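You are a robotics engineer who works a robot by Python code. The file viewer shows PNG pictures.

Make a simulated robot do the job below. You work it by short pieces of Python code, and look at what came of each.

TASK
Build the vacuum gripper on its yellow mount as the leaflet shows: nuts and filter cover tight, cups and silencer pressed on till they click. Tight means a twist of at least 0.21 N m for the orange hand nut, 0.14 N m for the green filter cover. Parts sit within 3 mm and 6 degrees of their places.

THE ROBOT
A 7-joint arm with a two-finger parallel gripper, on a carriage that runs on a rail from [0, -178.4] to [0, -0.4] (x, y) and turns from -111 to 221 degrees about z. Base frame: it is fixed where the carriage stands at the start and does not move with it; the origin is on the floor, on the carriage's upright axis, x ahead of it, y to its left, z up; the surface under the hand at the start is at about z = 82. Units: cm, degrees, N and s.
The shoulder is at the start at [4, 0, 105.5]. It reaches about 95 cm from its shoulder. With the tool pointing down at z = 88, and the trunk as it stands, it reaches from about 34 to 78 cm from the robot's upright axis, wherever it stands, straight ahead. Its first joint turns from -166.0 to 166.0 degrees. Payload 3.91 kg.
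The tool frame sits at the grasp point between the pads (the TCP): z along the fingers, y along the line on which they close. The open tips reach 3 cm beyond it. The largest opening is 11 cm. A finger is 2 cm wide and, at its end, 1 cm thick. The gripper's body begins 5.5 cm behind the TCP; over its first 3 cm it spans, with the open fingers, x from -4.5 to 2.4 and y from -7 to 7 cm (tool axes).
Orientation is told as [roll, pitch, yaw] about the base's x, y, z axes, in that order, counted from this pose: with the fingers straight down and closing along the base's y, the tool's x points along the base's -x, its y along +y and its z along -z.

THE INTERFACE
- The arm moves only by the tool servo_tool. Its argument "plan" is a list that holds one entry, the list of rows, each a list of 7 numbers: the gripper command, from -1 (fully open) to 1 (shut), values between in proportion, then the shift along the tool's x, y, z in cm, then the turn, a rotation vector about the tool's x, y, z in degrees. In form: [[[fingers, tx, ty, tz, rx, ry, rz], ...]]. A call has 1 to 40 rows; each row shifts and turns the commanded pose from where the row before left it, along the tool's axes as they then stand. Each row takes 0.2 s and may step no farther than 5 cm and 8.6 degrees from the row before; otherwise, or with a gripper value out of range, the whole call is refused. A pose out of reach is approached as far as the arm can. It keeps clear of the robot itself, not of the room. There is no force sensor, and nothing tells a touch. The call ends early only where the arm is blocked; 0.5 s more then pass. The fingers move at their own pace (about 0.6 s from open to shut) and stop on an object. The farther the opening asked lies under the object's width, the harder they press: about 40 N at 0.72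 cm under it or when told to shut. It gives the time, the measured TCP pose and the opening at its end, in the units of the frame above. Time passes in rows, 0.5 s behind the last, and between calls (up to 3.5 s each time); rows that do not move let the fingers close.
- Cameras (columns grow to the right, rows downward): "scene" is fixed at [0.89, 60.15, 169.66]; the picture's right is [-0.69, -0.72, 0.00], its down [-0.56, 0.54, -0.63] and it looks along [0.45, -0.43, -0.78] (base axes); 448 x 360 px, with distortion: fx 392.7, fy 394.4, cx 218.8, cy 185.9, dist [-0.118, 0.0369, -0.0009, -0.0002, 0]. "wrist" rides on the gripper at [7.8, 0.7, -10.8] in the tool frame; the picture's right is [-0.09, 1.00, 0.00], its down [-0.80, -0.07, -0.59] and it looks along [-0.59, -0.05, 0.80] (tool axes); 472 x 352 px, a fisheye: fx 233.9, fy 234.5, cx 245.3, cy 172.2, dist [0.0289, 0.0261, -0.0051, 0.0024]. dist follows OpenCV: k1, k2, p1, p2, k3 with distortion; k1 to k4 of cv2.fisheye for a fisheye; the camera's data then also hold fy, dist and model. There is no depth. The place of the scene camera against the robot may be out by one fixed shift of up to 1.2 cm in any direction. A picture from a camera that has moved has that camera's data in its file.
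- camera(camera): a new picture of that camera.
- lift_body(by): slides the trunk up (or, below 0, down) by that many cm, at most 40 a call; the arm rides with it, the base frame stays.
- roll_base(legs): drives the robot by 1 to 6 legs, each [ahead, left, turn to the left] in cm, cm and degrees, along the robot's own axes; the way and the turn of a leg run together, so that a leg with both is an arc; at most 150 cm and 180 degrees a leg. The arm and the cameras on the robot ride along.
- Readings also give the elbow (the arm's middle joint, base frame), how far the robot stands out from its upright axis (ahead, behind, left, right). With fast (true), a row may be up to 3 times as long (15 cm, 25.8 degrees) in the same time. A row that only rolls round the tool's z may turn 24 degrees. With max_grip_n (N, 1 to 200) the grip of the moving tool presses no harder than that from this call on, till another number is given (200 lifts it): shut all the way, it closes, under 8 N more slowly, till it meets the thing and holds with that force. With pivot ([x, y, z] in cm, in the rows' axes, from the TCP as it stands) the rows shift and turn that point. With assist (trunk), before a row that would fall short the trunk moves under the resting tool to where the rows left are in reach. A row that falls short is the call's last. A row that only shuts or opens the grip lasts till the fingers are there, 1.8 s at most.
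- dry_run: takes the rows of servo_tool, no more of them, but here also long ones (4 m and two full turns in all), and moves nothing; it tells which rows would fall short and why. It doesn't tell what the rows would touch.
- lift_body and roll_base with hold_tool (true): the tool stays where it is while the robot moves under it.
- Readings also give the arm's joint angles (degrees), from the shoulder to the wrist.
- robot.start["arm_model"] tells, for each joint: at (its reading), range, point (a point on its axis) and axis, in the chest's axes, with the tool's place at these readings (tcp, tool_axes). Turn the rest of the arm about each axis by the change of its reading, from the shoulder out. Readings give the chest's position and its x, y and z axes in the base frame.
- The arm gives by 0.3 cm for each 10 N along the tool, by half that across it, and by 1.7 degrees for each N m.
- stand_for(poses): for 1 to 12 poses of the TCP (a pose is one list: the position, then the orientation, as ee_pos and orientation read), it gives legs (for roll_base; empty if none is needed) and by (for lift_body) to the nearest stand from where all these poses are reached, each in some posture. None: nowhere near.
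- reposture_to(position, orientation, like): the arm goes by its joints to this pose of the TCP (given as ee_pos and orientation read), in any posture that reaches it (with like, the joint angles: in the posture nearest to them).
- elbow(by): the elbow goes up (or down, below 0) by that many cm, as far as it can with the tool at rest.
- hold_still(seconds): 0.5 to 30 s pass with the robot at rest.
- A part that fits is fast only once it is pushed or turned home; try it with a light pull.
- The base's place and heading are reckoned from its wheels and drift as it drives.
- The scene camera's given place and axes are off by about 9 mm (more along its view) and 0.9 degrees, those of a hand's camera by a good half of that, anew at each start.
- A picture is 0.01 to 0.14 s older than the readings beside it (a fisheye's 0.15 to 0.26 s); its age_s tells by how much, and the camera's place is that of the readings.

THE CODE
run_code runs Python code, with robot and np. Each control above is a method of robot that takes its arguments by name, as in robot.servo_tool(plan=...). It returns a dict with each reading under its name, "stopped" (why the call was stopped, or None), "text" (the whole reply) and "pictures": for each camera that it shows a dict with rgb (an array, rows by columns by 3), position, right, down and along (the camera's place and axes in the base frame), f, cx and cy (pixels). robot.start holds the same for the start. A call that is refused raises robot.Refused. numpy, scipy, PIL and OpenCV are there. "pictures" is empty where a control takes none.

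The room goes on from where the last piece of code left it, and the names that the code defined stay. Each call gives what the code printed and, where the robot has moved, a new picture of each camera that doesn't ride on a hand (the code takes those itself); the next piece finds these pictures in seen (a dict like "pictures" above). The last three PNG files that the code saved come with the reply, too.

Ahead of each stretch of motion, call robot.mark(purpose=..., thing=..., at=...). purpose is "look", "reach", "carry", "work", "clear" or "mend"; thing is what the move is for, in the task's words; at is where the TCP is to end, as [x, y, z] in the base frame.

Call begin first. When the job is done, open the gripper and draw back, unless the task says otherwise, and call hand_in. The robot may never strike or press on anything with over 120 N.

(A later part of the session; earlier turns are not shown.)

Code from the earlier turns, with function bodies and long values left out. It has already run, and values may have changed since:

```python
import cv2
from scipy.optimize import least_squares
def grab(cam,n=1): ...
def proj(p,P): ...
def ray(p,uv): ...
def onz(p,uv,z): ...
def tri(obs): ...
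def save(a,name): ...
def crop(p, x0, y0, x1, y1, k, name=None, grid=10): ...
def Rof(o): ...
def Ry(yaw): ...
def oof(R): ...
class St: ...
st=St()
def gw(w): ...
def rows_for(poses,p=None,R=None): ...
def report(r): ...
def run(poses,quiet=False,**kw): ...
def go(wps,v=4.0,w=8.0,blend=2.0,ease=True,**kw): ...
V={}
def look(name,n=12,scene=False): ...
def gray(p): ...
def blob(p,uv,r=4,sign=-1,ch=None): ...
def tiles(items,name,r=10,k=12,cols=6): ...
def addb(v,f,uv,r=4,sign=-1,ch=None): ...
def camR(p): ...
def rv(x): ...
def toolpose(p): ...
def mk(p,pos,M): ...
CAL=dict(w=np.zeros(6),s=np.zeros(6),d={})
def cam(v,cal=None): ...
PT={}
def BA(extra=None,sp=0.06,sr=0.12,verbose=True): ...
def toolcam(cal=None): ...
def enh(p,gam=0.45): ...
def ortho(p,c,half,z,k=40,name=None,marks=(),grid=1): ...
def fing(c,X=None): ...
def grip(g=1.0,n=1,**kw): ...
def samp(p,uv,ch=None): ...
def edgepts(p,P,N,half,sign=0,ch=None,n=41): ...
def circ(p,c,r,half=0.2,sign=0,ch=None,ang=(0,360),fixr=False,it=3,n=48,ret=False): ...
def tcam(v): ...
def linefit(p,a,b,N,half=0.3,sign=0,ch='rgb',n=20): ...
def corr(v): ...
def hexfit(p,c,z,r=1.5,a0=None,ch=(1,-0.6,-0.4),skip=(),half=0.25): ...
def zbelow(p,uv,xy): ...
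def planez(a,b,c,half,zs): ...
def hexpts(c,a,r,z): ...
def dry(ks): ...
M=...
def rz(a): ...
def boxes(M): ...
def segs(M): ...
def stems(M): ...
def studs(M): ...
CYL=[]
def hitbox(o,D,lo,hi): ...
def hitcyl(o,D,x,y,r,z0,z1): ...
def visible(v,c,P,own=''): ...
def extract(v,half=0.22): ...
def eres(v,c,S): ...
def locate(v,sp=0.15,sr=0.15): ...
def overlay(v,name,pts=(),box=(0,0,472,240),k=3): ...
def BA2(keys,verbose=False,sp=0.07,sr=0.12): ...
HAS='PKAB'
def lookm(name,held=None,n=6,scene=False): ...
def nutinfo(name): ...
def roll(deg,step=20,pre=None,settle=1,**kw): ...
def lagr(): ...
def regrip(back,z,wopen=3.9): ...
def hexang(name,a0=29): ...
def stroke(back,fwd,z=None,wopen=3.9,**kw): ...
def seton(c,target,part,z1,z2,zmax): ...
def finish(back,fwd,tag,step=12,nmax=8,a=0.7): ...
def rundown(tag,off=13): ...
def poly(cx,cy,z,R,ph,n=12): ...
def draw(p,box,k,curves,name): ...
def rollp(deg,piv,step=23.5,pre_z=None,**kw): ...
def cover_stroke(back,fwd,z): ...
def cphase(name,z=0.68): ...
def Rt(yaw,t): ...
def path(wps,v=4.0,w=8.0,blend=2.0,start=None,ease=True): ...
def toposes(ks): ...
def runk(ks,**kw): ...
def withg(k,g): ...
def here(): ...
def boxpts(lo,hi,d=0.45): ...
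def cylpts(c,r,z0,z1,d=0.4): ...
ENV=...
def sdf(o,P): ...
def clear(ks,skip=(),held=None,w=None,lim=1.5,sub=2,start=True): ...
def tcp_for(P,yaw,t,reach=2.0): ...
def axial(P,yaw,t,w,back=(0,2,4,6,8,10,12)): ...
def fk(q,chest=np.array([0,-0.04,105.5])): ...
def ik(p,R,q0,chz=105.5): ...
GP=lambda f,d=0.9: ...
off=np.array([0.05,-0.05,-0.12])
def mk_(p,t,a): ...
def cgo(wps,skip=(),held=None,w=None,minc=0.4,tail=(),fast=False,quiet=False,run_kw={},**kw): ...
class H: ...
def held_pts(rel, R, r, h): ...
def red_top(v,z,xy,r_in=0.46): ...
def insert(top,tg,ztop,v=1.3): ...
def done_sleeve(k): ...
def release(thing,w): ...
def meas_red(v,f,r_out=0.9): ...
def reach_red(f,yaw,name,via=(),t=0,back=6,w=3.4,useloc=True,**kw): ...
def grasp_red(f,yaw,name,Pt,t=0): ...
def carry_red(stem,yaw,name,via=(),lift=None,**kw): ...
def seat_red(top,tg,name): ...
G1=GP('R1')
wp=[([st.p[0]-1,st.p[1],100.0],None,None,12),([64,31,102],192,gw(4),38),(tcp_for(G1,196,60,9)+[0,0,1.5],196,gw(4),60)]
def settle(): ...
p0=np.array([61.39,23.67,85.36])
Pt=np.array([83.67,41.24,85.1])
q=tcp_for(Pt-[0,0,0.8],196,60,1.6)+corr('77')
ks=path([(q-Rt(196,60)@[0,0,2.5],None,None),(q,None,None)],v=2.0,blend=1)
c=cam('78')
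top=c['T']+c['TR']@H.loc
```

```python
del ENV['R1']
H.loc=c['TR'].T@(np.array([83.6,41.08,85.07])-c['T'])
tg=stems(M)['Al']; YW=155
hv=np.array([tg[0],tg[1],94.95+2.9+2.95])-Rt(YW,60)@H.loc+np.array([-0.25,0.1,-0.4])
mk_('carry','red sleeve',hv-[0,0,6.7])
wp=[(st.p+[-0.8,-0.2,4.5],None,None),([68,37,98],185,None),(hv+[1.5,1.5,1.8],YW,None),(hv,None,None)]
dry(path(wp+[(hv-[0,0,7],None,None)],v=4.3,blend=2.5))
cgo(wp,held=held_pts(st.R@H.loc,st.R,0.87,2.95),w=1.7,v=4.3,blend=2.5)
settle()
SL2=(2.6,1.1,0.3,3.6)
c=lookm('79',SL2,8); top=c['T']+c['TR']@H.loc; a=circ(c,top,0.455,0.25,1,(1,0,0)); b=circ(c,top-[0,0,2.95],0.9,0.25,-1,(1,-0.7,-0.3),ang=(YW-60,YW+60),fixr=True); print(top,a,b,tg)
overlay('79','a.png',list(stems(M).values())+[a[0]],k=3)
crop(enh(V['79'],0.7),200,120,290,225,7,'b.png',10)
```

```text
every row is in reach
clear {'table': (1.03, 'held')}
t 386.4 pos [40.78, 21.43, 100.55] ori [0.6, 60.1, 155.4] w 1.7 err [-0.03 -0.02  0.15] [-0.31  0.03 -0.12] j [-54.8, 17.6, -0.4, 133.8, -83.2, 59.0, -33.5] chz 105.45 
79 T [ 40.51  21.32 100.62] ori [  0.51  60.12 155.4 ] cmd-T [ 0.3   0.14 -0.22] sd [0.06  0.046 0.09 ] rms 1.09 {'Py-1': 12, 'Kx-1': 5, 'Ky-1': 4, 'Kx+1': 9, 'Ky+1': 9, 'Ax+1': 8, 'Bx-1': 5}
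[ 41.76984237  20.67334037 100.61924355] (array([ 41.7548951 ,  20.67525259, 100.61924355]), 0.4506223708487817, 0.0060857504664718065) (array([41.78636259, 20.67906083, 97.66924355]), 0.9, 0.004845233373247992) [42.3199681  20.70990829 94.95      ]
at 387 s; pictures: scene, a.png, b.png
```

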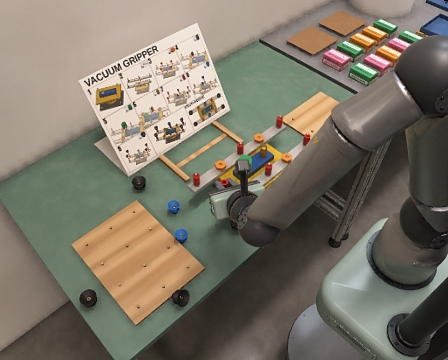

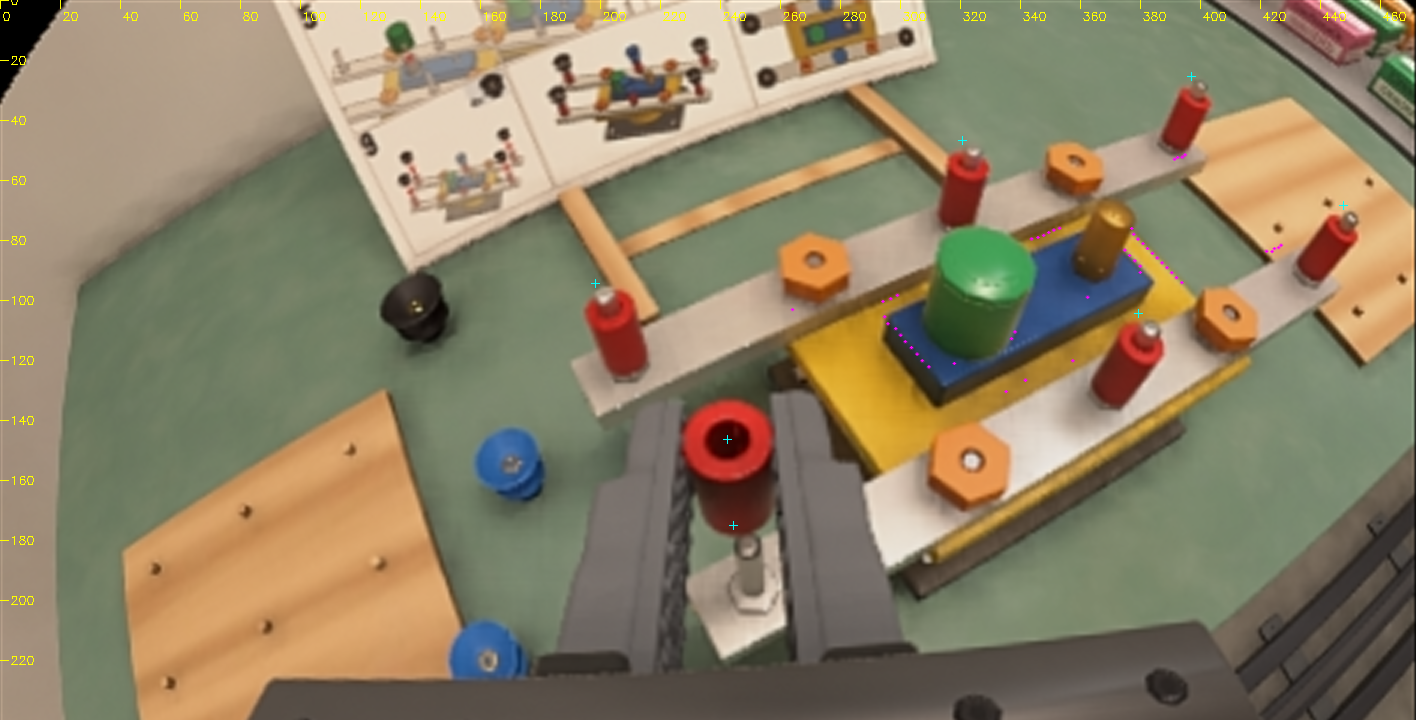

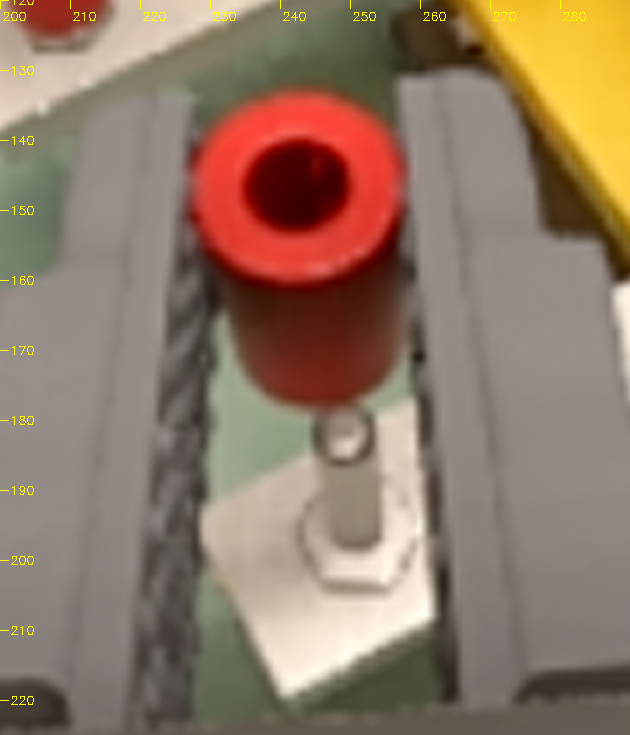

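```python
def pnp(v,pts):
    def res(d):
        c=cam(v,dict(w=CAL['w'],s=CAL['s'],d={v:d})); return np.r_[d[:3]/0.7,d[3:]/0.4,((proj(c,[p for p,_ in pts])-np.array([u for _,u in pts]))/0.5).ravel()]
    o=least_squares(res,np.zeros(6),loss='soft_l1'); CAL['d'][v]=o.x; print(np.round(o.x,2),np.round(o.fun[6:]*0.5,1))
SM=stems(M);SD=studs(M)
pnp('79',[(SM['Al'],(248.8,181.8)),(SM['Bl'],(201.7,98.3)),(SM['Bm'],(324.7,51)),(SM['Br'],(400,29)),(SM['Am'],(383.7,109.3)),(SM['Ar'],(450.3,73)),(SD['s2'],(324,153.7)),(SD['s4'],(271.3,86.3)),(SD['s1'],(410.3,104.3)),(SD['s3'],(359,53.5))])
c=locate('79',sp=0.7,sr=0.4); top=c['T']+c['TR']@H.loc; a=circ(c,top,0.455,0.25,1,(1,0,0)); b=circ(c,top-[0,0,2.95],0.9,0.25,-1,(1,-0.7,-0.3),ang=(YW-60,YW+60),fixr=True); print(top,a,b,tg,onz(c,(248.8,181.8),94.95))
overlay('79','a.png',list(stems(M).values())+[a[0]],k=3)
```

```text
[ 0.4  -0.17  0.12 -0.26  0.12 -0.02] [ 0.3 -0.6 -0.  -0.1 -0.1 -0.8  0.4 -0.6  0.  -0.   0.4 -0.5 -0.2  0.6
 -0.   1.1 -0.3  1.  -0.6  1. ]
79 T [ 41.18  21.37 100.63] ori [  0.91  59.98 155.68] cmd-T [-0.37  0.09 -0.23] sd [0.064 0.045 0.157] rms 0.31 {'Py-1': 11, 'Kx-1': 27, 'Ky-1': 4, 'Kx+1': 9, 'Ky+1': 10, 'Ax+1': 33, 'Bx-1': 47, 'Bx+1': 45}
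[ 42.43821167  20.72005853 100.63096778] (array([ 42.42409185,  20.7218125 , 100.63096778]), 0.45010028073412445, 0.006281704489820211) (array([42.44437164, 20.71780193, 97.68096778]), 0.9, 0.006619835892450354) [42.3199681  20.70990829 94.95      ] [[42.28761276 20.6950143  94.95      ]]
at 387 s; pictures: a.png
```

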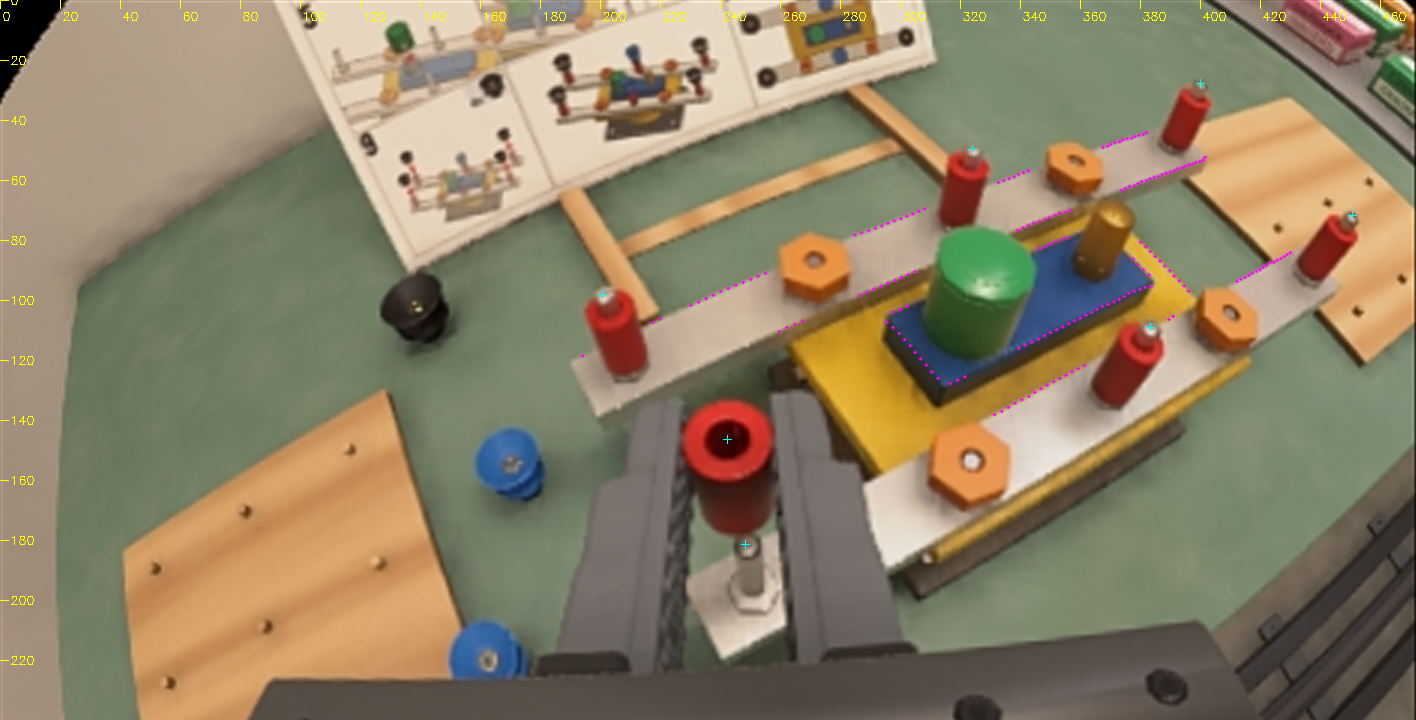

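```python
go([(st.p+[-0.14,-0.02,-2.1],None,None)],v=1.0)
p=look('80',8); p.update(has=HAS,cyl=list(CYL),held=SL2); CAL['d']['80']=CAL['d']['79'].copy()
c=locate('80',sp=0.7,sr=0.4); top=c['T']+c['TR']@H.loc; a=circ(c,top,0.455,0.25,1,(1,0,0)); b=circ(c,top-[0,0,2.95],0.9,0.25,-1,(1,-0.7,-0.3),ang=(YW-60,YW+60),fixr=True); print(top,a,b)
print(hexfit(c,tg,91.12,0.72,None,ch=(0.33,0.33,0.33),half=0.15))
overlay('80','a.png',list(stems(M).values())+[a[0],np.r_[tg[:2],91.15]],box=(150,60,400,230),k=5)
```

```text
t 388.0 pos [40.72, 21.28, 98.42] ori [0.7, 60.1, 155.4] w 1.7 err [ 0.05 -0.15  0.12] [-0.36  0.06 -0.21] j [-54.9, 20.6, -0.4, 134.5, -85.3, 58.6, -29.3] chz 105.45 
80 T [41.05 21.23 98.81] ori [  0.95  59.88 155.73] cmd-T [-0.38  0.2  -0.51] sd [0.062 0.041 0.144] rms 0.28 {'Py-1': 11, 'Kx-1': 26, 'Ky-1': 4, 'Kx+1': 8, 'Ky+1': 10, 'Ax+1': 28, 'Bx-1': 51, 'Bx+1': 49}
[42.3069787  20.58632978 98.80470634] (array([42.29235697, 20.58813553, 98.80470634]), 0.45002783957251075, 0.00589184809127305) (array([42.31583194, 20.58760285, 95.85470634]), 0.9, 0.008894576286437694)
(array([42.23, 20.72, 91.12]), 30.2, 0.701, 0.017)
at 388 s; pictures: scene, a.png
```

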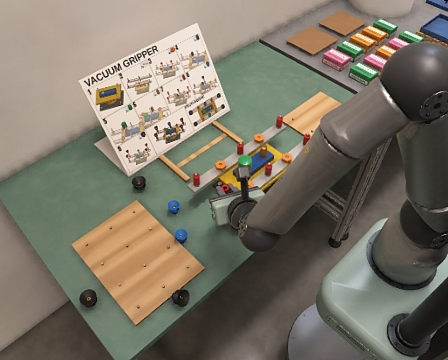

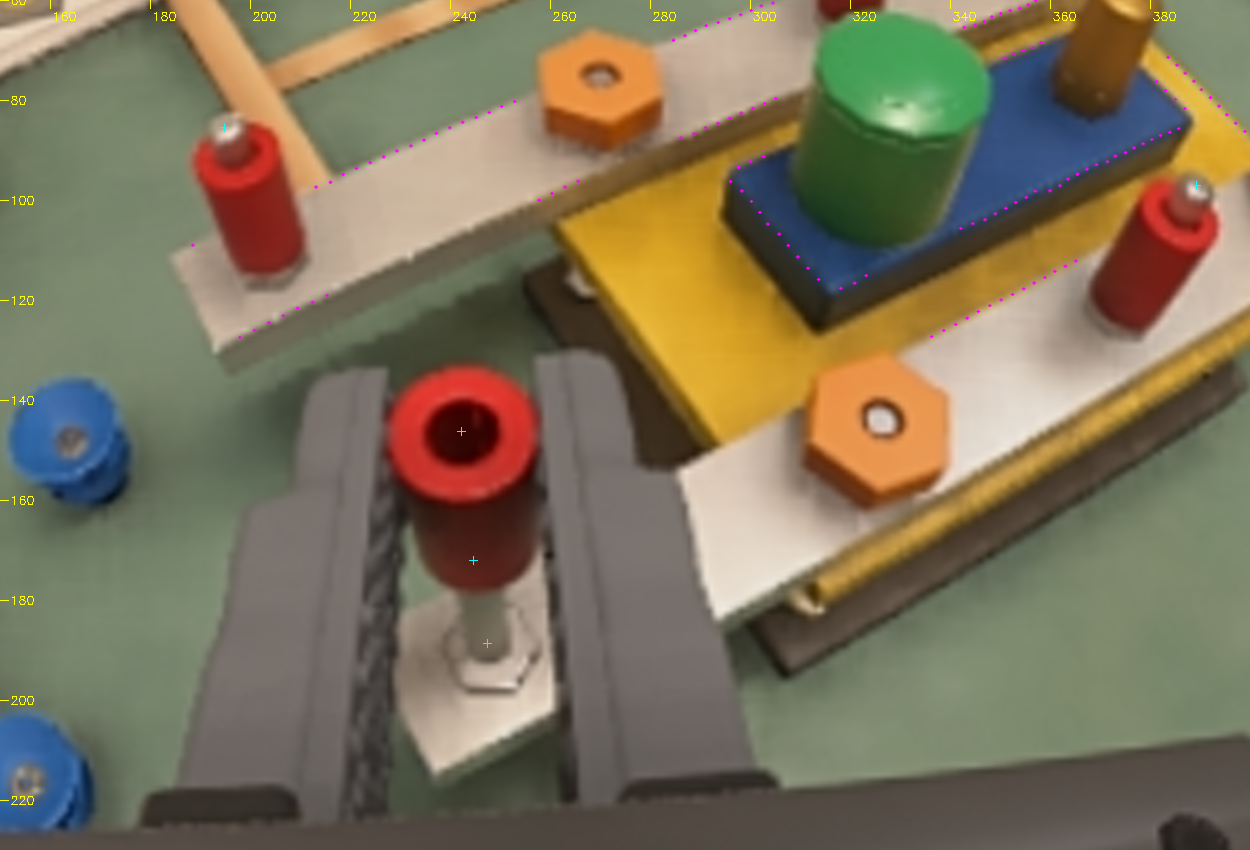

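```python
import inspect
p=look('81',8); p['has']=HAS; p['cyl']=list(CYL); p['held']=SL2
CAL['d']['81']=CAL['d']['80'].copy()
c=locate('81',sp=0.7,sr=0.4)
print(c['T'], st.p, st.last['ee_pos'])
top=c['T']+c['TR']@H.loc; print('pred top',top)
a=red_top('81',98.6,np.array([42.3,20.6,98.6])); print(a)
overlay('81','a.png',list(stems(M).values())+[a[0]],k=3)
```

```text
81 T [41.05 21.23 98.8 ] ori [  0.98  59.89 155.74] cmd-T [-0.38  0.21 -0.49] sd [0.063 0.042 0.144] rms 0.3 {'Py-1': 11, 'Kx-1': 26, 'Ky-1': 4, 'Kx+1': 8, 'Ky+1': 10, 'Ax+1': 28, 'Bx-1': 51, 'Bx+1': 49}
[41.05180435 21.2277823  98.79604363] [40.66765719 21.43423952 98.30228308] [40.72, 21.28, 98.42]
pred top [42.31297768 20.58123835 98.79162842]
(array([42.40130746, 20.54541102, 98.6       ]), 0.456789026052147, 0.006711855394891358)
at 388 s; pictures: a.png
```

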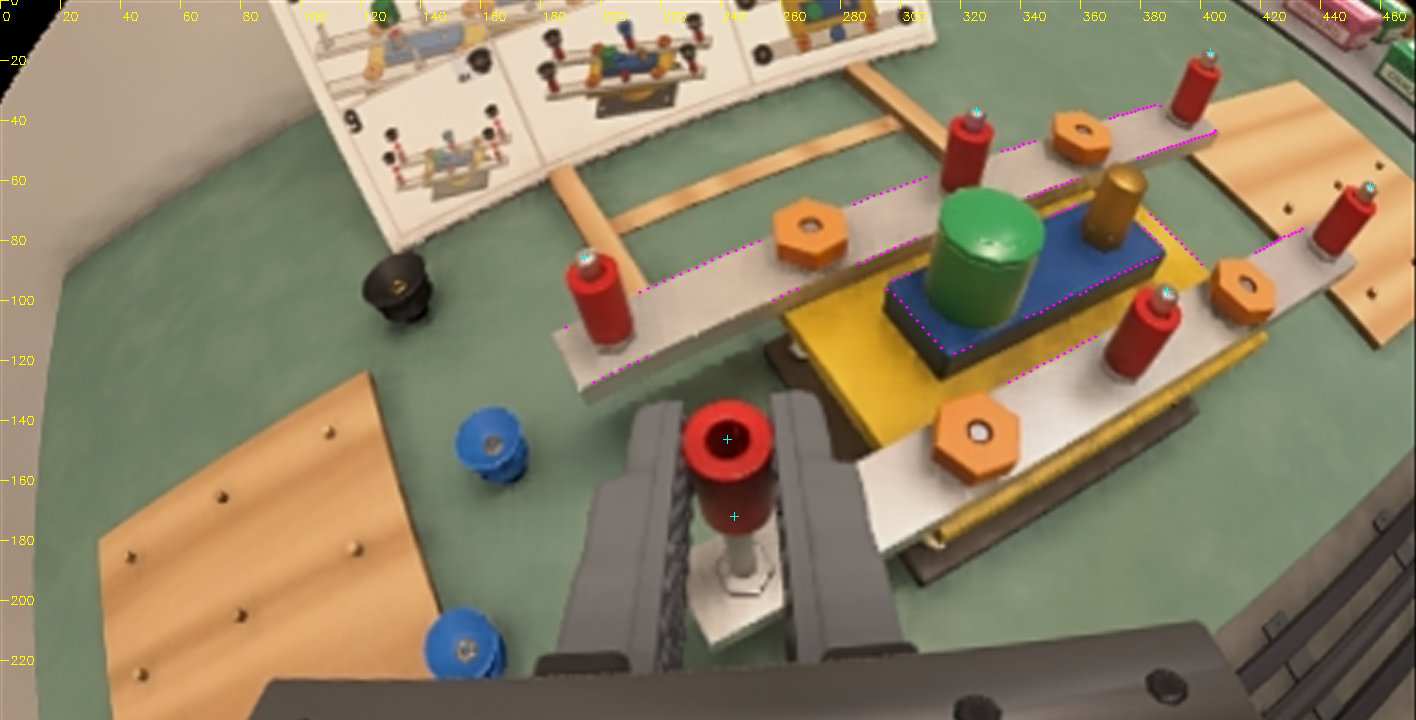

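```python
c=cam('81')
def ring(cn,r,n=60): 
    a=np.linspace(0,2*np.pi,n); return np.array(cn)+r*np.stack([np.cos(a),np.sin(a),0*a],-1)
def show(v,box,k,curves,name,c=None,gain=1.0):
    c=cam(v) if c is None else c
    o=crop(V[v],*box,k,None,10)
    if gain!=1: o=np.clip(255*(o/255.)**(1/gain),0,255).astype(np.uint8)
    for P in curves:
        uv=proj(c,np.atleast_2d(P))
        for q in uv:
            cv2.circle(o,tuple(int(round(x*16)) for x in (q-np.array(box[:2]))*k),20,(0,255,255),-1,cv2.LINE_AA,4)
    if name: save(o,name)
    return o
S=stems(M)['Al']; print(S)
show('81',(215,125,285,210),10,[ring([42.31,20.58,98.8],0.88),ring([42.31,20.58,95.85],0.88),ring([42.28,20.71,91.15],0.4),ring([42.28,20.71,91.15],0.8),ring([42.28,20.71,94.95],0.4,20)],'a.png')
```

```text
[42.3199681  20.70990829 94.95      ]
at 388 s; pictures: a.png
```

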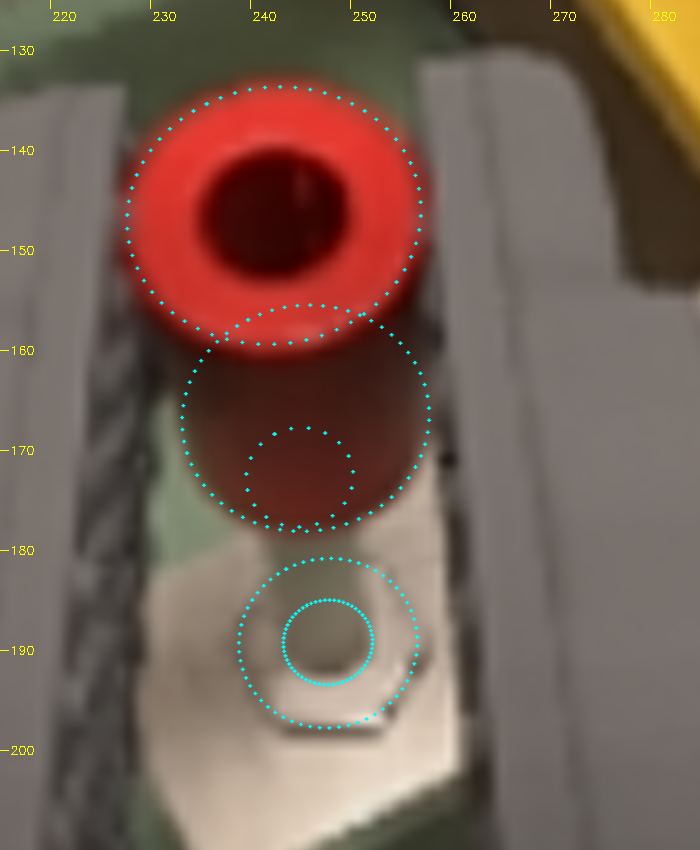

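```python
tg=np.array([42.29,20.71,94.95])
r=insert(np.array([42.31,20.58,98.7]),tg,94.12,1.0); print(r['ee_pos'],st.p,r['stopped'],r['width'])
p=look('82',8); p['has']=HAS; p['cyl']=list(CYL); p['held']=SL2
CAL['d']['82']=CAL['d']['81'].copy(); c=locate('82',sp=0.7,sr=0.4)
top=c['T']+c['TR']@H.loc; print('top',top)
overlay('82','a.png',list(stems(M).values()),k=3)
show('82',(215,115,285,200),10,[ring(top,0.88),ring(tg,0.4,20)],'b.png');
```

```text
t 389.7 pos [40.57, 21.44, 93.84] ori [0.6, 60.1, 155.4] w 1.7 err [-0.08 -0.12  0.12] [-0.31  0.03 -0.12] j [-55.1, 27.8, -0.5, 134.6, -89.7, 58.2, -20.7] chz 105.45 
[40.57, 21.44, 93.84] [40.64765719 21.56423952 93.72228308] None 1.7
82 T [41.03 21.41 94.31] ori [  0.95  59.71 155.72] cmd-T [-0.38  0.16 -0.58] sd [0.036 0.025 0.075] rms 0.37 {'Py-1': 6, 'Py+1': 19, 'Kx-1': 23, 'Ky-1': 4, 'Kx+1': 5, 'Ky+1': 10, 'Ax-1': 53, 'Ax+1': 35, 'Bx-1': 53, 'Bx+1': 46}
top [42.29175634 20.76173582 94.29760727]
at 390 s; pictures: scene, a.png, b.png
```

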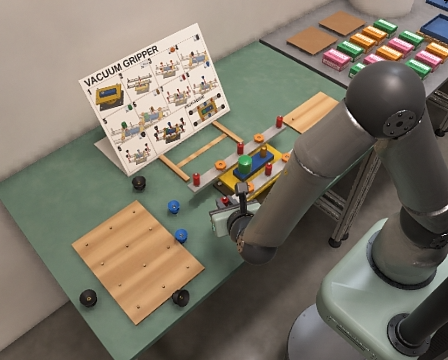

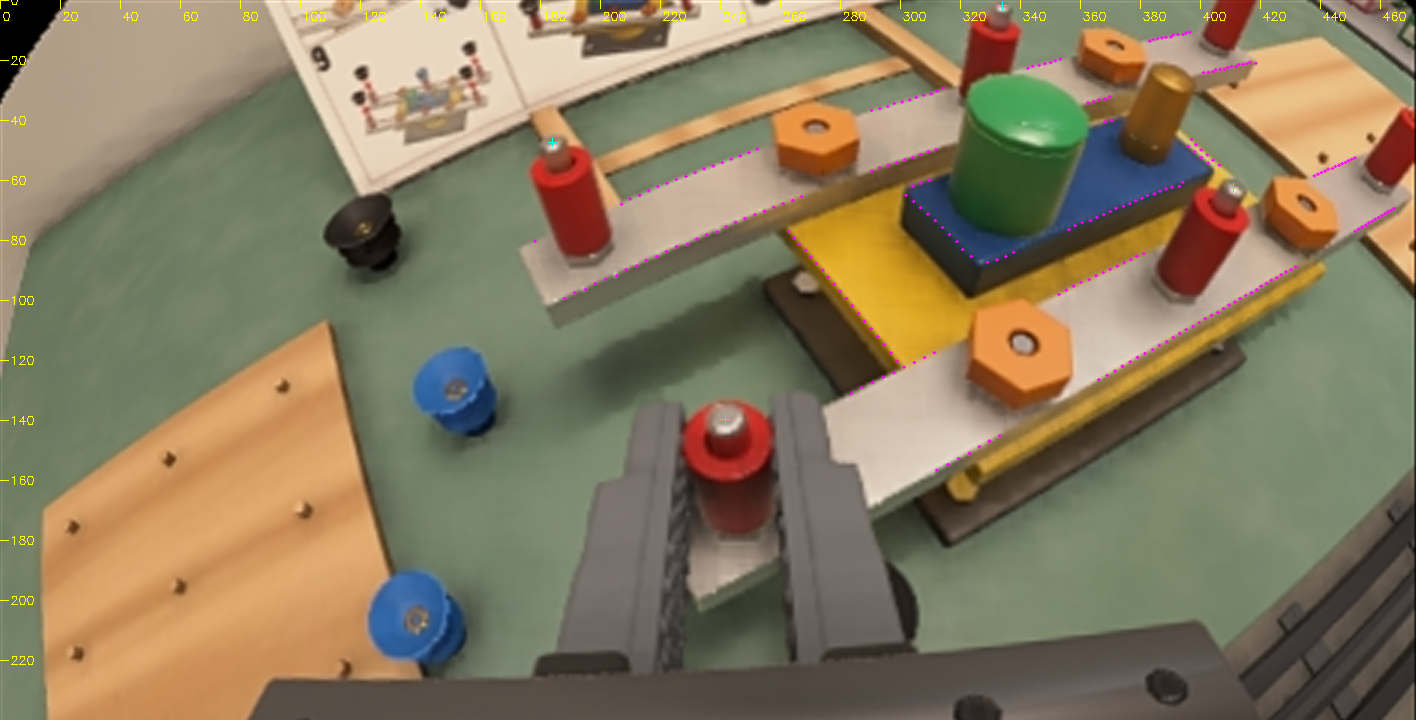

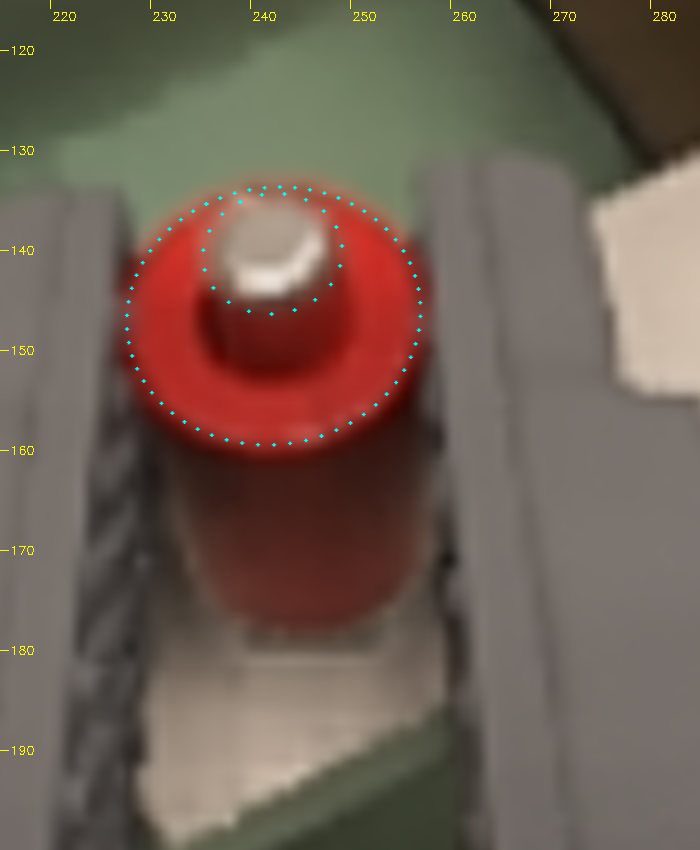

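```python
print({k:np.round(v,2) for k,v in PT.items() if k[0] in 'UKc'}); print({k:ENV[k] for k in ['U1','U2','K1','K2','K3','K4','boardL','barA','barB','Al','slBl','hAl','cover','stick']})
def views_of(P,maxd=40):
    out=[]
    for v in V:
        if v.startswith('S') or v not in CAL['d']: continue
        try: c=cam(v)
        except Exception as e: continue
        d=np.array(P)-c['position']; uv=proj(c,np.array(P))[0]
        if d@c['along']>0 and 15<uv[0]<457 and 15<uv[1]<215 and np.linalg.norm(d)<maxd:
            out.append((v,round(float(np.linalg.norm(d)),1),round(float(np.degrees(np.arcsin(-d[2]/np.linalg.norm(d)))),0),np.round(uv).astype(int).tolist()))
    return out
for k in ['U1','U2','K2','K3','K4']:
    print(k,views_of(PT[k],32))
print('K1',views_of([39.64,18.52,84.8],30))
```

```text
{'cup1': array([39.64, 18.52, 84.86]), 'U1': array([55.01, 27.26, 84.75]), 'U2': array([46.67, 31.6 , 84.77]), 'K2': array([68.09, 29.27, 84.68]), 'K4': array([34.19, 42.29, 84.37]), 'K3': array([48.26, 58.36, 84.85]), 'K1': array([39.64, 18.52, 84.86])}
{'U1': ('c', array([55.00936232, 27.25558778]), 1.65, 82.4, 86.1), 'U2': ('c', array([46.6703741 , 31.60130393]), 1.65, 82.4, 86.1), 'K1': ('c', array([39.64440583, 18.51718953]), 2.1, 82.4, 86.1), 'K2': ('c', array([68.09409234, 29.27229818]), 2.1, 82.4, 86.1), 'K3': ('c', array([48.26, 58.36]), 2.1, 82.4, 86.1), 'K4': ('c', array([34.18993029, 42.28536865]), 2.1, 82.4, 86.1), 'boardL': ('b', [36.4, 32.8, 82.4], [65.1, 53.8, 83.15]), 'barA': ('b', [40.8, -13.3, 89.38], [43.82, 22.72, 90.58]), 'barB': ('b', [51.1, -13.4, 89.38], [54.22, 22.65, 90.58]), 'Al': ('c', array([42.3199681 , 20.70990829]), 0.4, 90.5, 95.0), 'slBl': ('c', array([52.71071566, 20.6271945 ]), 0.95, 91.1, 94.2), 'hAl': ('c', array([42.3199681 , 20.70990829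]), 0.9, 90.5, 91.15), 'cover': ('c', (47.44, 8.33), 1.85, 91.1, 94.8), 'stick': ('b', [60.5, 16.8, 82.4], [76, 18.6, 83.45])}
U1 [('31', 27.9, 52.0, [104, 111]), ('39', 30.2, 47.0, [62, 87]), ('d1', 31.6, 44.0, [410, 128]), ('60', 19.8, 68.0, [343, 127]), ('61', 16.6, 62.0, [362, 152]), ('64', 18.9, 80.0, [284, 33]), ('73', 20.7, 65.0, [142, 80]), ('74', 28.5, 74.0, [187, 102]), ('75', 24.0, 71.0, [176, 107]), ('82', 29.3, 48.0, [152, 130])]
U2 [('29', 30.3, 47.0, [69, 97]), ('41', 31.3, 45.0, [39, 59]), ('43', 31.1, 44.0, [38, 62]), ('d1', 31.5, 45.0, [444, 56]), ('60', 22.9, 53.0, [382, 29]), ('61', 19.6, 49.0, [407, 34]), ('73', 24.2, 51.0, [122, 175]), ('74', 31.8, 60.0, [167, 169]), ('75', 27.7, 55.0, [155, 185]), ('82', 25.7, 58.0, [139, 206])]
K2 [('64', 24.0, 51.0, [305, 171])]
K3 []
K4 []
K1 [('n_4', 28.9, 44.0, [40, 68]), ('24', 28.6, 44.0, [38, 63]), ('29', 25.5, 60.0, [189, 132]), ('34', 25.8, 69.0, [339, 15]), ('35', 23.6, 66.0, [351, 17]), ('39', 29.3, 49.0, [177, 180]), ('41', 27.7, 53.0, [135, 140]), ('43', 27.5, 52.0, [135, 143]), ('46', 28.3, 54.0, [408, 23]), ('47', 27.2, 52.0, [416, 24]), ('48', 26.7, 51.0, [420, 24]), ('49', 26.7, 51.0, [420, 24]), ('50', 26.7, 51.0, [420, 24]), ('51', 26.9, 52.0, [419, 24]), ('52', 27.6, 53.0, [412, 24]), ('53', 26.8, 52.0, [419, 24]), ('54', 26.7, 51.0, [420, 24]), ('55', 26.9, 52.0, [419, 24]), ('56', 26.6, 51.0, [421, 24]), ('57', 26.6, 51.0, [421, 24]), ('58', 26.6, 51.0, [421, 24]), ('72', 29.8, 46.0, [181, 196]), ('82', 22.5, 75.0, [284, 206])]
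at 390 s; pictures: none, as the robot has not moved
```

```python
def cupt(v,P,r=22,k=9,gain=1.0,curves=()):
    c=cam(v); uv=np.round(proj(c,np.array(P)-[0,0,0.3])[0])
    o=show(v,(uv[0]-r,uv[1]-r,uv[0]+r,uv[1]+r),k,curves,None,gain=gain); cv2.putText(o,v,(4,2*r*k-6),0,0.6,(255,0,255),1); return o
def grid_(T,cols,name):
    while len(T)%cols: T.append(np.zeros_like(T[0]))
    save(np.vstack([np.hstack(T[i:i+cols]) for i in range(0,len(T),cols)]),name)
grid_([cupt(v,PT[k],28,7) for v,k in [('61','U1'),('61','U2'),('60','U2'),('82','U1'),('73','U2'),('64','U1')]],3,'a.png')
grid_([cupt(v,PT[k],26,7,2.2) for v,k in [('64','K2'),('82','K2'),('81','K2'),('24','K1'),('72','K1'),('29','K1')]],3,'b.png')
```

```text
at 390 s; pictures: a.png, b.png
```

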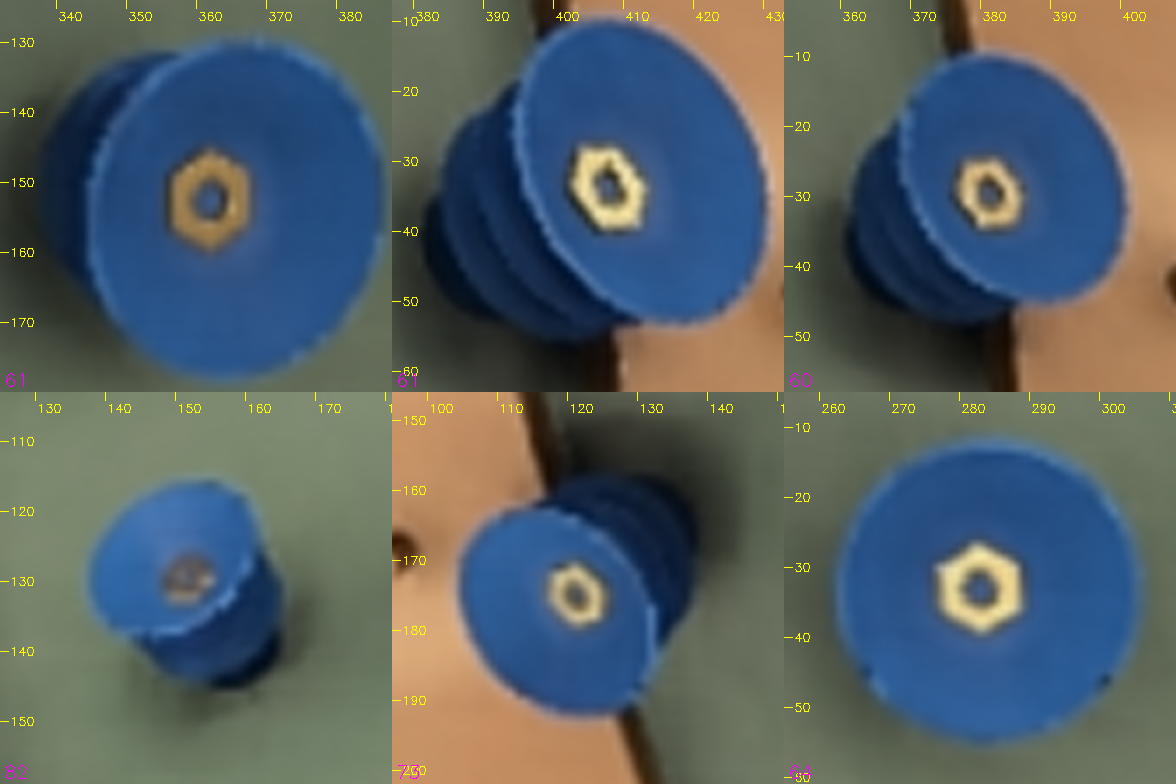

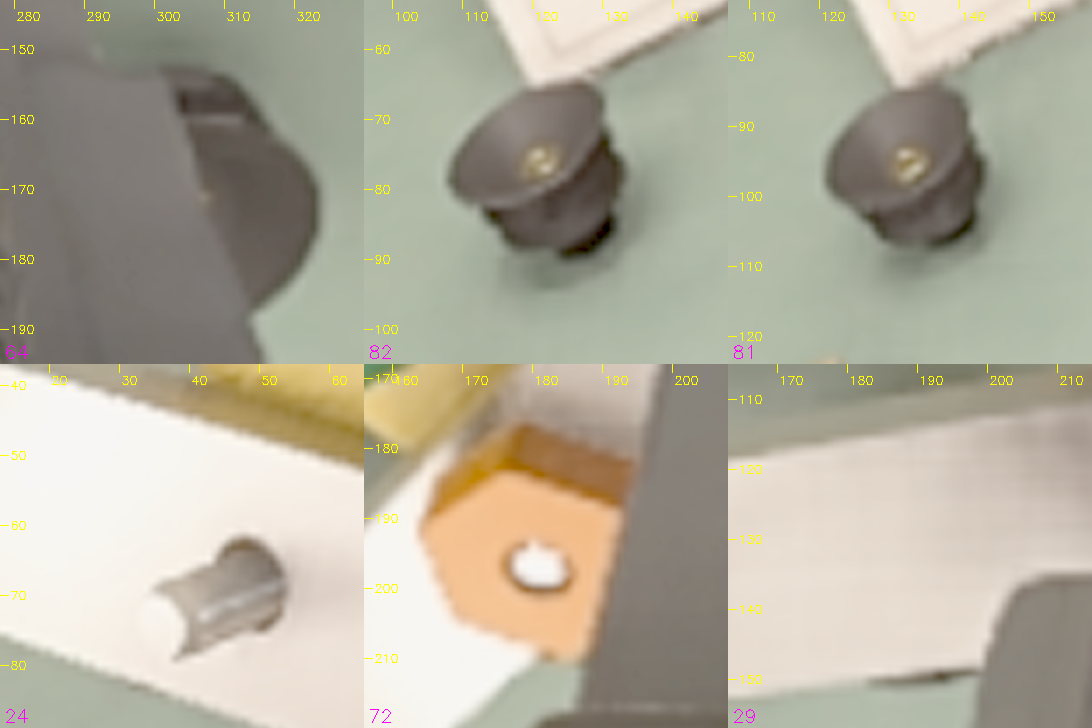

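```python
def prof(cn,pr,ax=(0,0,1),n=50):
    ax=np.array(ax,float); ax/=np.linalg.norm(ax); u=np.cross(ax,[0,1,0]); u/=np.linalg.norm(u); w=np.cross(ax,u); a=np.linspace(0,2*np.pi,n)
    return [np.array(cn)+h*ax+r*(np.cos(a)[:,None]*u+np.sin(a)[:,None]*w) for h,r in pr]
BL=[(0,0.95),(1.1,1.3),(1.8,1.3),(2.95,1.5)]
grid_([cupt(v,PT[k],28,7,1.5,prof([PT[k][0],PT[k][1],82.45],BL)) for v,k in [('61','U1'),('61','U2'),('60','U2'),('82','U1'),('73','U2'),('64','U1')]],3,'a.png')
```

```text
at 390 s; pictures: a.png
```

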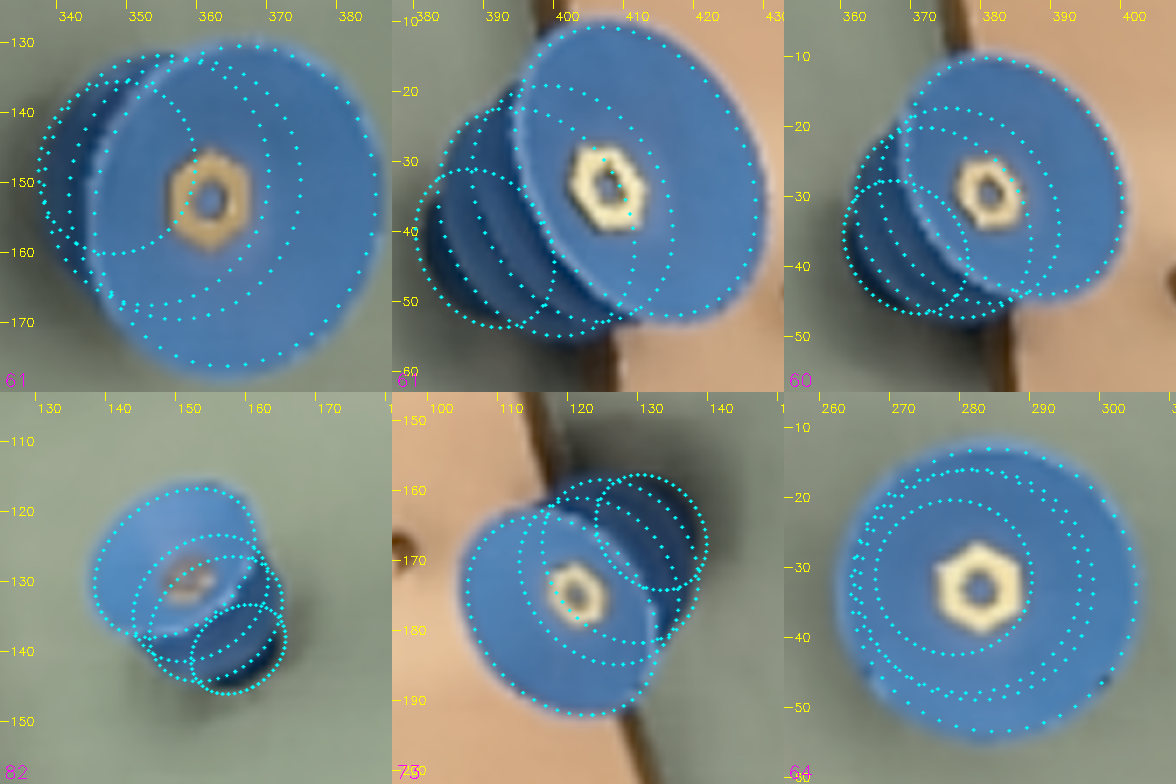

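```python
done_sleeve('Al')
for k in ['U1','U2']: ENV[k]=('c',PT[k][:2],1.6,82.4,85.5)
print(off)
for k in ['U1','U2']:
    for yaw in (60,75,90,110,130,155,180):
        P=np.r_[PT[k][:2],84.45]
        print(k,yaw,clear(axial(P,yaw,0,4.8),skip=(k,),start=False))
for v in ['60','61','64','73','74','75']: print(v,np.round(V[v]['cp'],2),np.round(oof(V[v]['cR'])),np.round(corr(v),2),np.round(V[v]['tp']-V[v]['cp'],2))
```

```text
[ 0.05 -0.05 -0.12]
U1 60 {'table': (1.0, 'finger')}
U1 75 {'table': (1.0, 'finger')}
U1 90 {'table': (1.0, 'finger')}
U1 110 {'table': (1.0, 'finger'), 'barB': (1.5, 'body')}
U1 130 {'slBl': (0.32, 'body'), 'Bl': (0.87, 'body'), 'hBl': (0.88, 'body'), 'table': (1.0, 'finger'), 'barB': (1.08, 'finger')}
U1 155 {'barB': (0.29, 'finger'), 'slBl': (0.43, 'body'), 'hBl': (0.93, 'body'), 'Bl': (0.98, 'body'), 'table': (1.0, 'finger')}
U1 180 {'slBl': (0.08, 'body'), 'barB': (0.31, 'finger'), 'Bl': (0.63, 'body'), 'hBl': (0.81, 'body'), 'table': (1.0, 'finger')}
U2 60 {'boardL': (0.3, 'finger'), 'table': (1.0, 'finger')}
U2 75 {'boardL': (0.3, 'finger'), 'table': (1.0, 'finger')}
U2 90 {'boardL': (0.36, 'finger'), 'table': (1.0, 'finger')}
U2 110 {'boardL': (0.3, 'finger'), 'table': (1.0, 'finger')}
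U2 130 {'boardL': (0.3, 'finger'), 'table': (1.0, 'finger')}
U2 155 {'boardL': (0.3, 'finger'), 'table': (1.0, 'finger')}
U2 180 {'boardL': (0.3, 'finger'), 'table': (1.0, 'finger')}
60 [56.85 19.18 89.89] [ 0. 24.  0.] [ 0.18  0.04 -0.15] [-0.11 -0.09  0.1 ]
61 [55.36 19.27 86.21] [ 0. 24.  0.] [ 0.25  0.03 -0.19] [-0.07 -0.07  0.13]
64 [61.45 23.66 92.34] [0. 0. 0.] [-0.11  0.13 -0.15] [-0.01 -0.12  0.32]
73 [49.07 19.37 91.22] [  0.  12. 180.] [-0.13  0.   -0.11] [ 0.12 -0.01  0.25]
74 [52.39 20.6  99.54] [  0.  12. 180.] [-0.06 -0.04 -0.35] [ 0.05 -0.17  0.27]
75 [52.23 20.65 94.82] [  0.  12. 180.] [-0.1  -0.03 -0.38] [ 0.09 -0.15  0.31]
at 390 s; pictures: none, as the robot has not moved
```

```python
ZR=85.45   # rim height on the table
def CG(k,yaw,t=0,back=0,rim=None):
    P=np.r_[PT[k][:2],ZR if rim is None else rim]; return tcp_for(P,yaw,t,1.0+back)
g0=st.g; st.g=gw(3.1)
wps=[(st.p+[0,0.1,4.3],None,None),(np.array([45.6,29.0,98.2]),115,gw(4.8),15),(CG('U2',100,0,8.5)+off,100,None,0),(CG('U2',100,0,4.5)+off,None,None)]
ks=path(wps,v=4.3,blend=2.5); print(len(ks),clear(ks,start=False,skip=('Al','slAl')),clear(ks[4:],start=False)); dry(ks); st.g=g0
for k in ks: print(np.round(k,1))
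```

```text
14 {} {'Al': (0.66, 'finger'), 'slAl': (1.01, 'finger')}
every row is in reach
[ 40.6  21.6  95.1 155.    0.4  60. ]
[ 40.8  21.9  97.8 153.7   0.4  58.6]
[ 41.4  22.8  98.  148.8   0.4  53. ]
[ 42.1  23.7  98.1 143.6   0.3  47.2]
[ 42.7  24.7  98.1 138.5   0.3  41.4]
[ 43.3  25.6  98.1 133.3   0.3  35.6]
[ 44.   26.6  98.1 128.1   0.2  29.8]
[ 44.6  27.5  98.2 123.    0.2  24. ]
[ 45.2  28.5  98.  117.8   0.2  18.2]
[4.580e+01 2.940e+01 9.740e+01 1.124e+02 1.000e-01 1.250e+01]
[4.62e+01 3.04e+01 9.64e+01 1.07e+02 1.00e-01 7.00e+00]
[4.660e+01 3.130e+01 9.510e+01 1.016e+02 1.000e-01 1.600e+00]
[ 46.7  31.6  92.2 100.    0.1   0. ]
[ 46.7  31.6  90.8 100.    0.1   0. ]
at 390 s; pictures: scene
```

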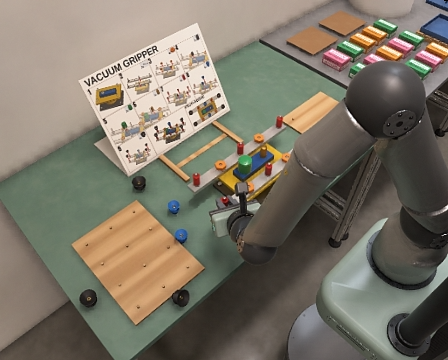

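```python
release('red sleeve',3.1)
mk_('reach','blue cup',CG('U2',100))
wps=[(st.p+[0,0.05,5.0],None,None),(np.array([45.6,29.0,98.4]),115,gw(4.8),15),(CG('U2',100,0,8.5)+off,100,None,0),(CG('U2',100,0,4.2)+off,None,None)]
ks=path(wps,v=4.3,blend=2.0); print(clear(ks[1:],start=False))
runk(ks); settle()
look('83',8); c=cam('83'); print(c['T'],st.p)
BL=[(0,0.82),(1.1,1.3),(1.8,1.3),(2.97,1.56)]
overlay('83','a.png',list(stems(M).values())+[PT['U2'],PT['U1']],k=3)
save(cupt('83',PT['U2'],34,10,1.3,prof([PT['U2'][0],PT['U2'][1],82.45],BL)),'b.png')
```

```text
t 390.3 pos [40.56, 21.44, 93.84] ori [-0.5, 60.1, 154.6] w 3.1 err [-0.09 -0.12  0.12] [ 0.18 -0.2   0.03] j [-55.2, 27.9, -0.6, 134.8, -90.1, 58.3, -19.9] chz 105.45 
{'Al': (0.84, 'finger'), 'slAl': (1.5, 'finger')}
t 393.6 pos [46.89, 31.55, 90.63] ori [0.3, 0.0, 99.9] w 4.81 err [ 0.17 -0.    0.1 ] [-0.05  0.3  -0.1 ] j [-29.4, 36.0, 9.3, 99.7, -7.6, 45.1, -57.6] chz 105.45 
[46.80919465 31.67501218 90.72688886] [46.7203741  31.55130393 90.53      ]
at 394 s; pictures: scene, a.png, b.png
```

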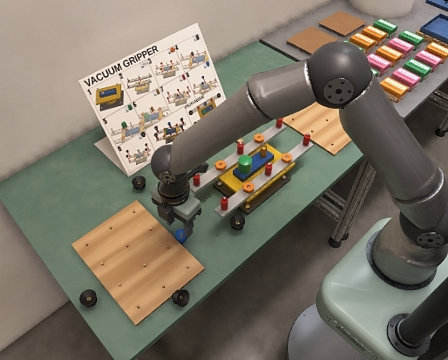

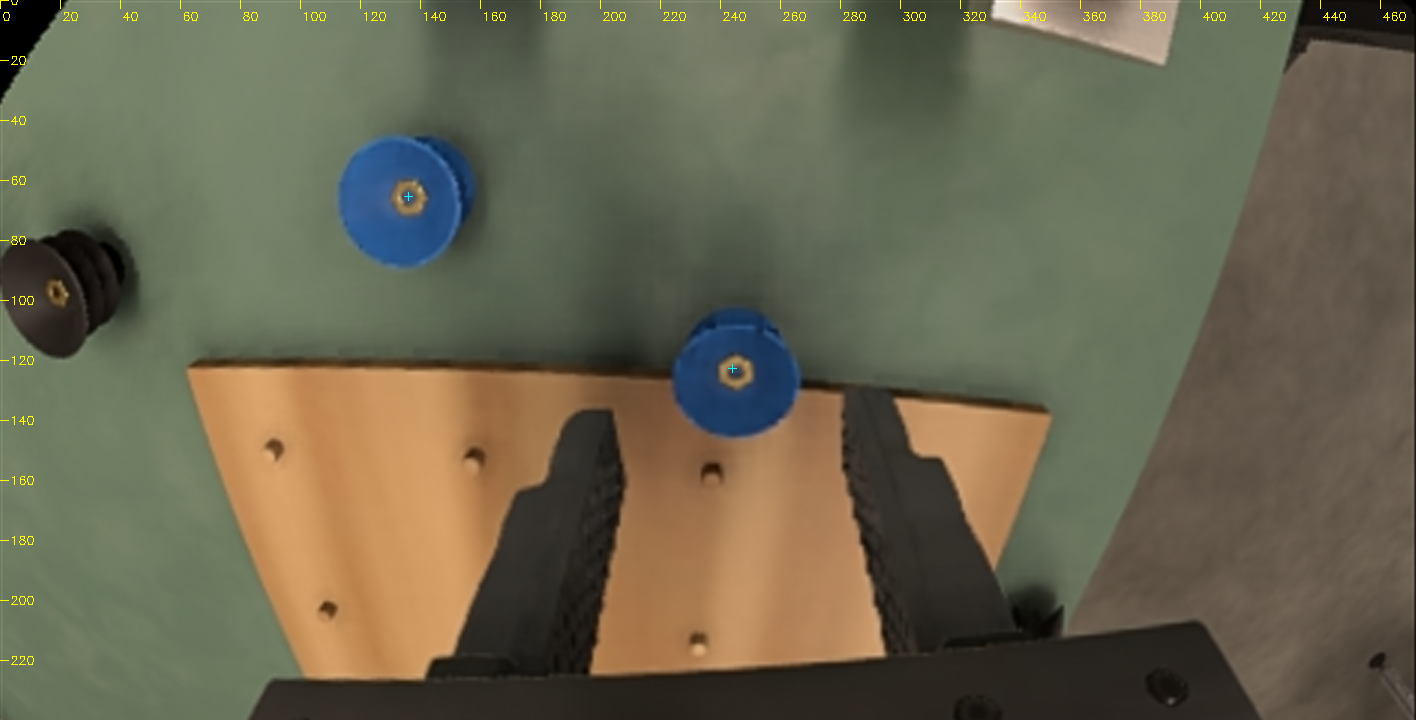

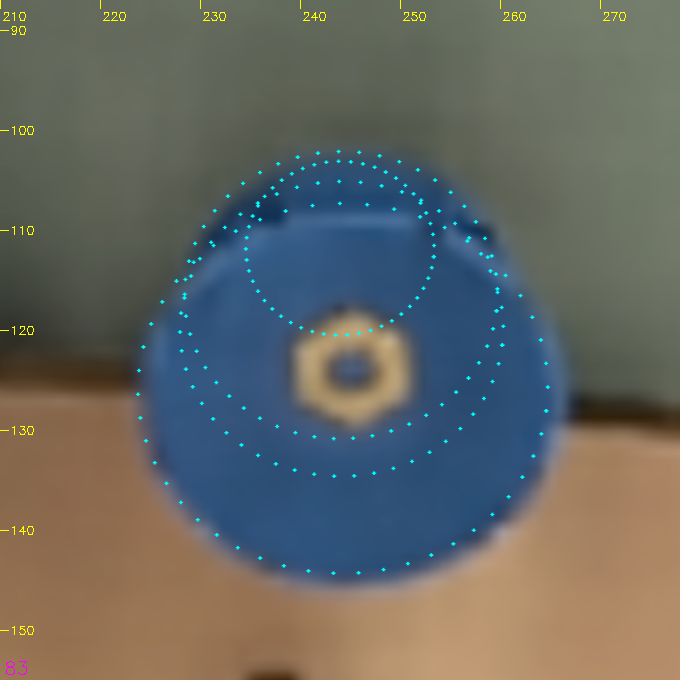

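```python
def fitting(c,P,half=0.22):
    a=circ(c,P,0.43,half,-1,(1,0.3,-0.8)); return a
c=cam('83'); a=fitting(c,[PT['U2'][0]-0.08,PT['U2'][1]+0.09,84.76]); print(a)
b=circ(c,[a[0][0],a[0][1],85.42],1.58,0.2,0,'rgb'); print(b)
Pf=a[0].copy()
q=tcp_for(np.r_[Pf[:2],ZR],100,0,1.0)+corr('83'); print(q,corr('83'))
cgo([(q,None,None)],skip=('U2',),v=2.4,minc=0.1,tail=(1.0,),run_kw=dict(max_grip_n=40))
look('84',8); c=cam('84'); print(c['T'],st.last['width'])
a=fitting(c,Pf); print(a); b=circ(c,[a[0][0],a[0][1],85.42],1.58,0.2,0,'rgb',ang=[(60,140),(240,320)]); print(b)
save(cupt('84',a[0],44,9,1.3,prof([a[0][0],a[0][1],82.45],BL)),'b.png')
```

```text
(array([46.58423851, 31.68641734, 84.76      ]), 0.4507097972949299, 0.009226530790971826)
(array([46.59659657, 31.66854654, 85.42      ]), 1.6023719440878565, 0.010733518951373311)
[46.49541796 31.56270908 86.25311114] [-0.08882055 -0.12370826 -0.19688886]
clear {'boardL': (0.1, 'finger'), 'table': (0.8, 'finger')}
Traceback (most recent call last):
  File "code118", line 7, in <module>
    cgo([(q,None,None)],skip=('U2',),v=2.4,minc=0.1,tail=(1.0,),run_kw=dict(max_grip_n=40))
    ~~~^^^^^^^^^^^^^^^^^^^^^^^^^^^^^^^^^^^^^^^^^^^^^^^^^^^^^^^^^^^^^^^^^^^^^^^^^^^^^^^^^^^^
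  File "code92", line 6, in cgo
    assert not cl or min(v[0] for v in cl.values())>minc,'too close'
           ^^^^^^^^^^^^^^^^^^^^^^^^^^^^^^^^^^^^^^^^^^^^^
AssertionError: too close
at 394 s; pictures: none, as the robot has not moved
```

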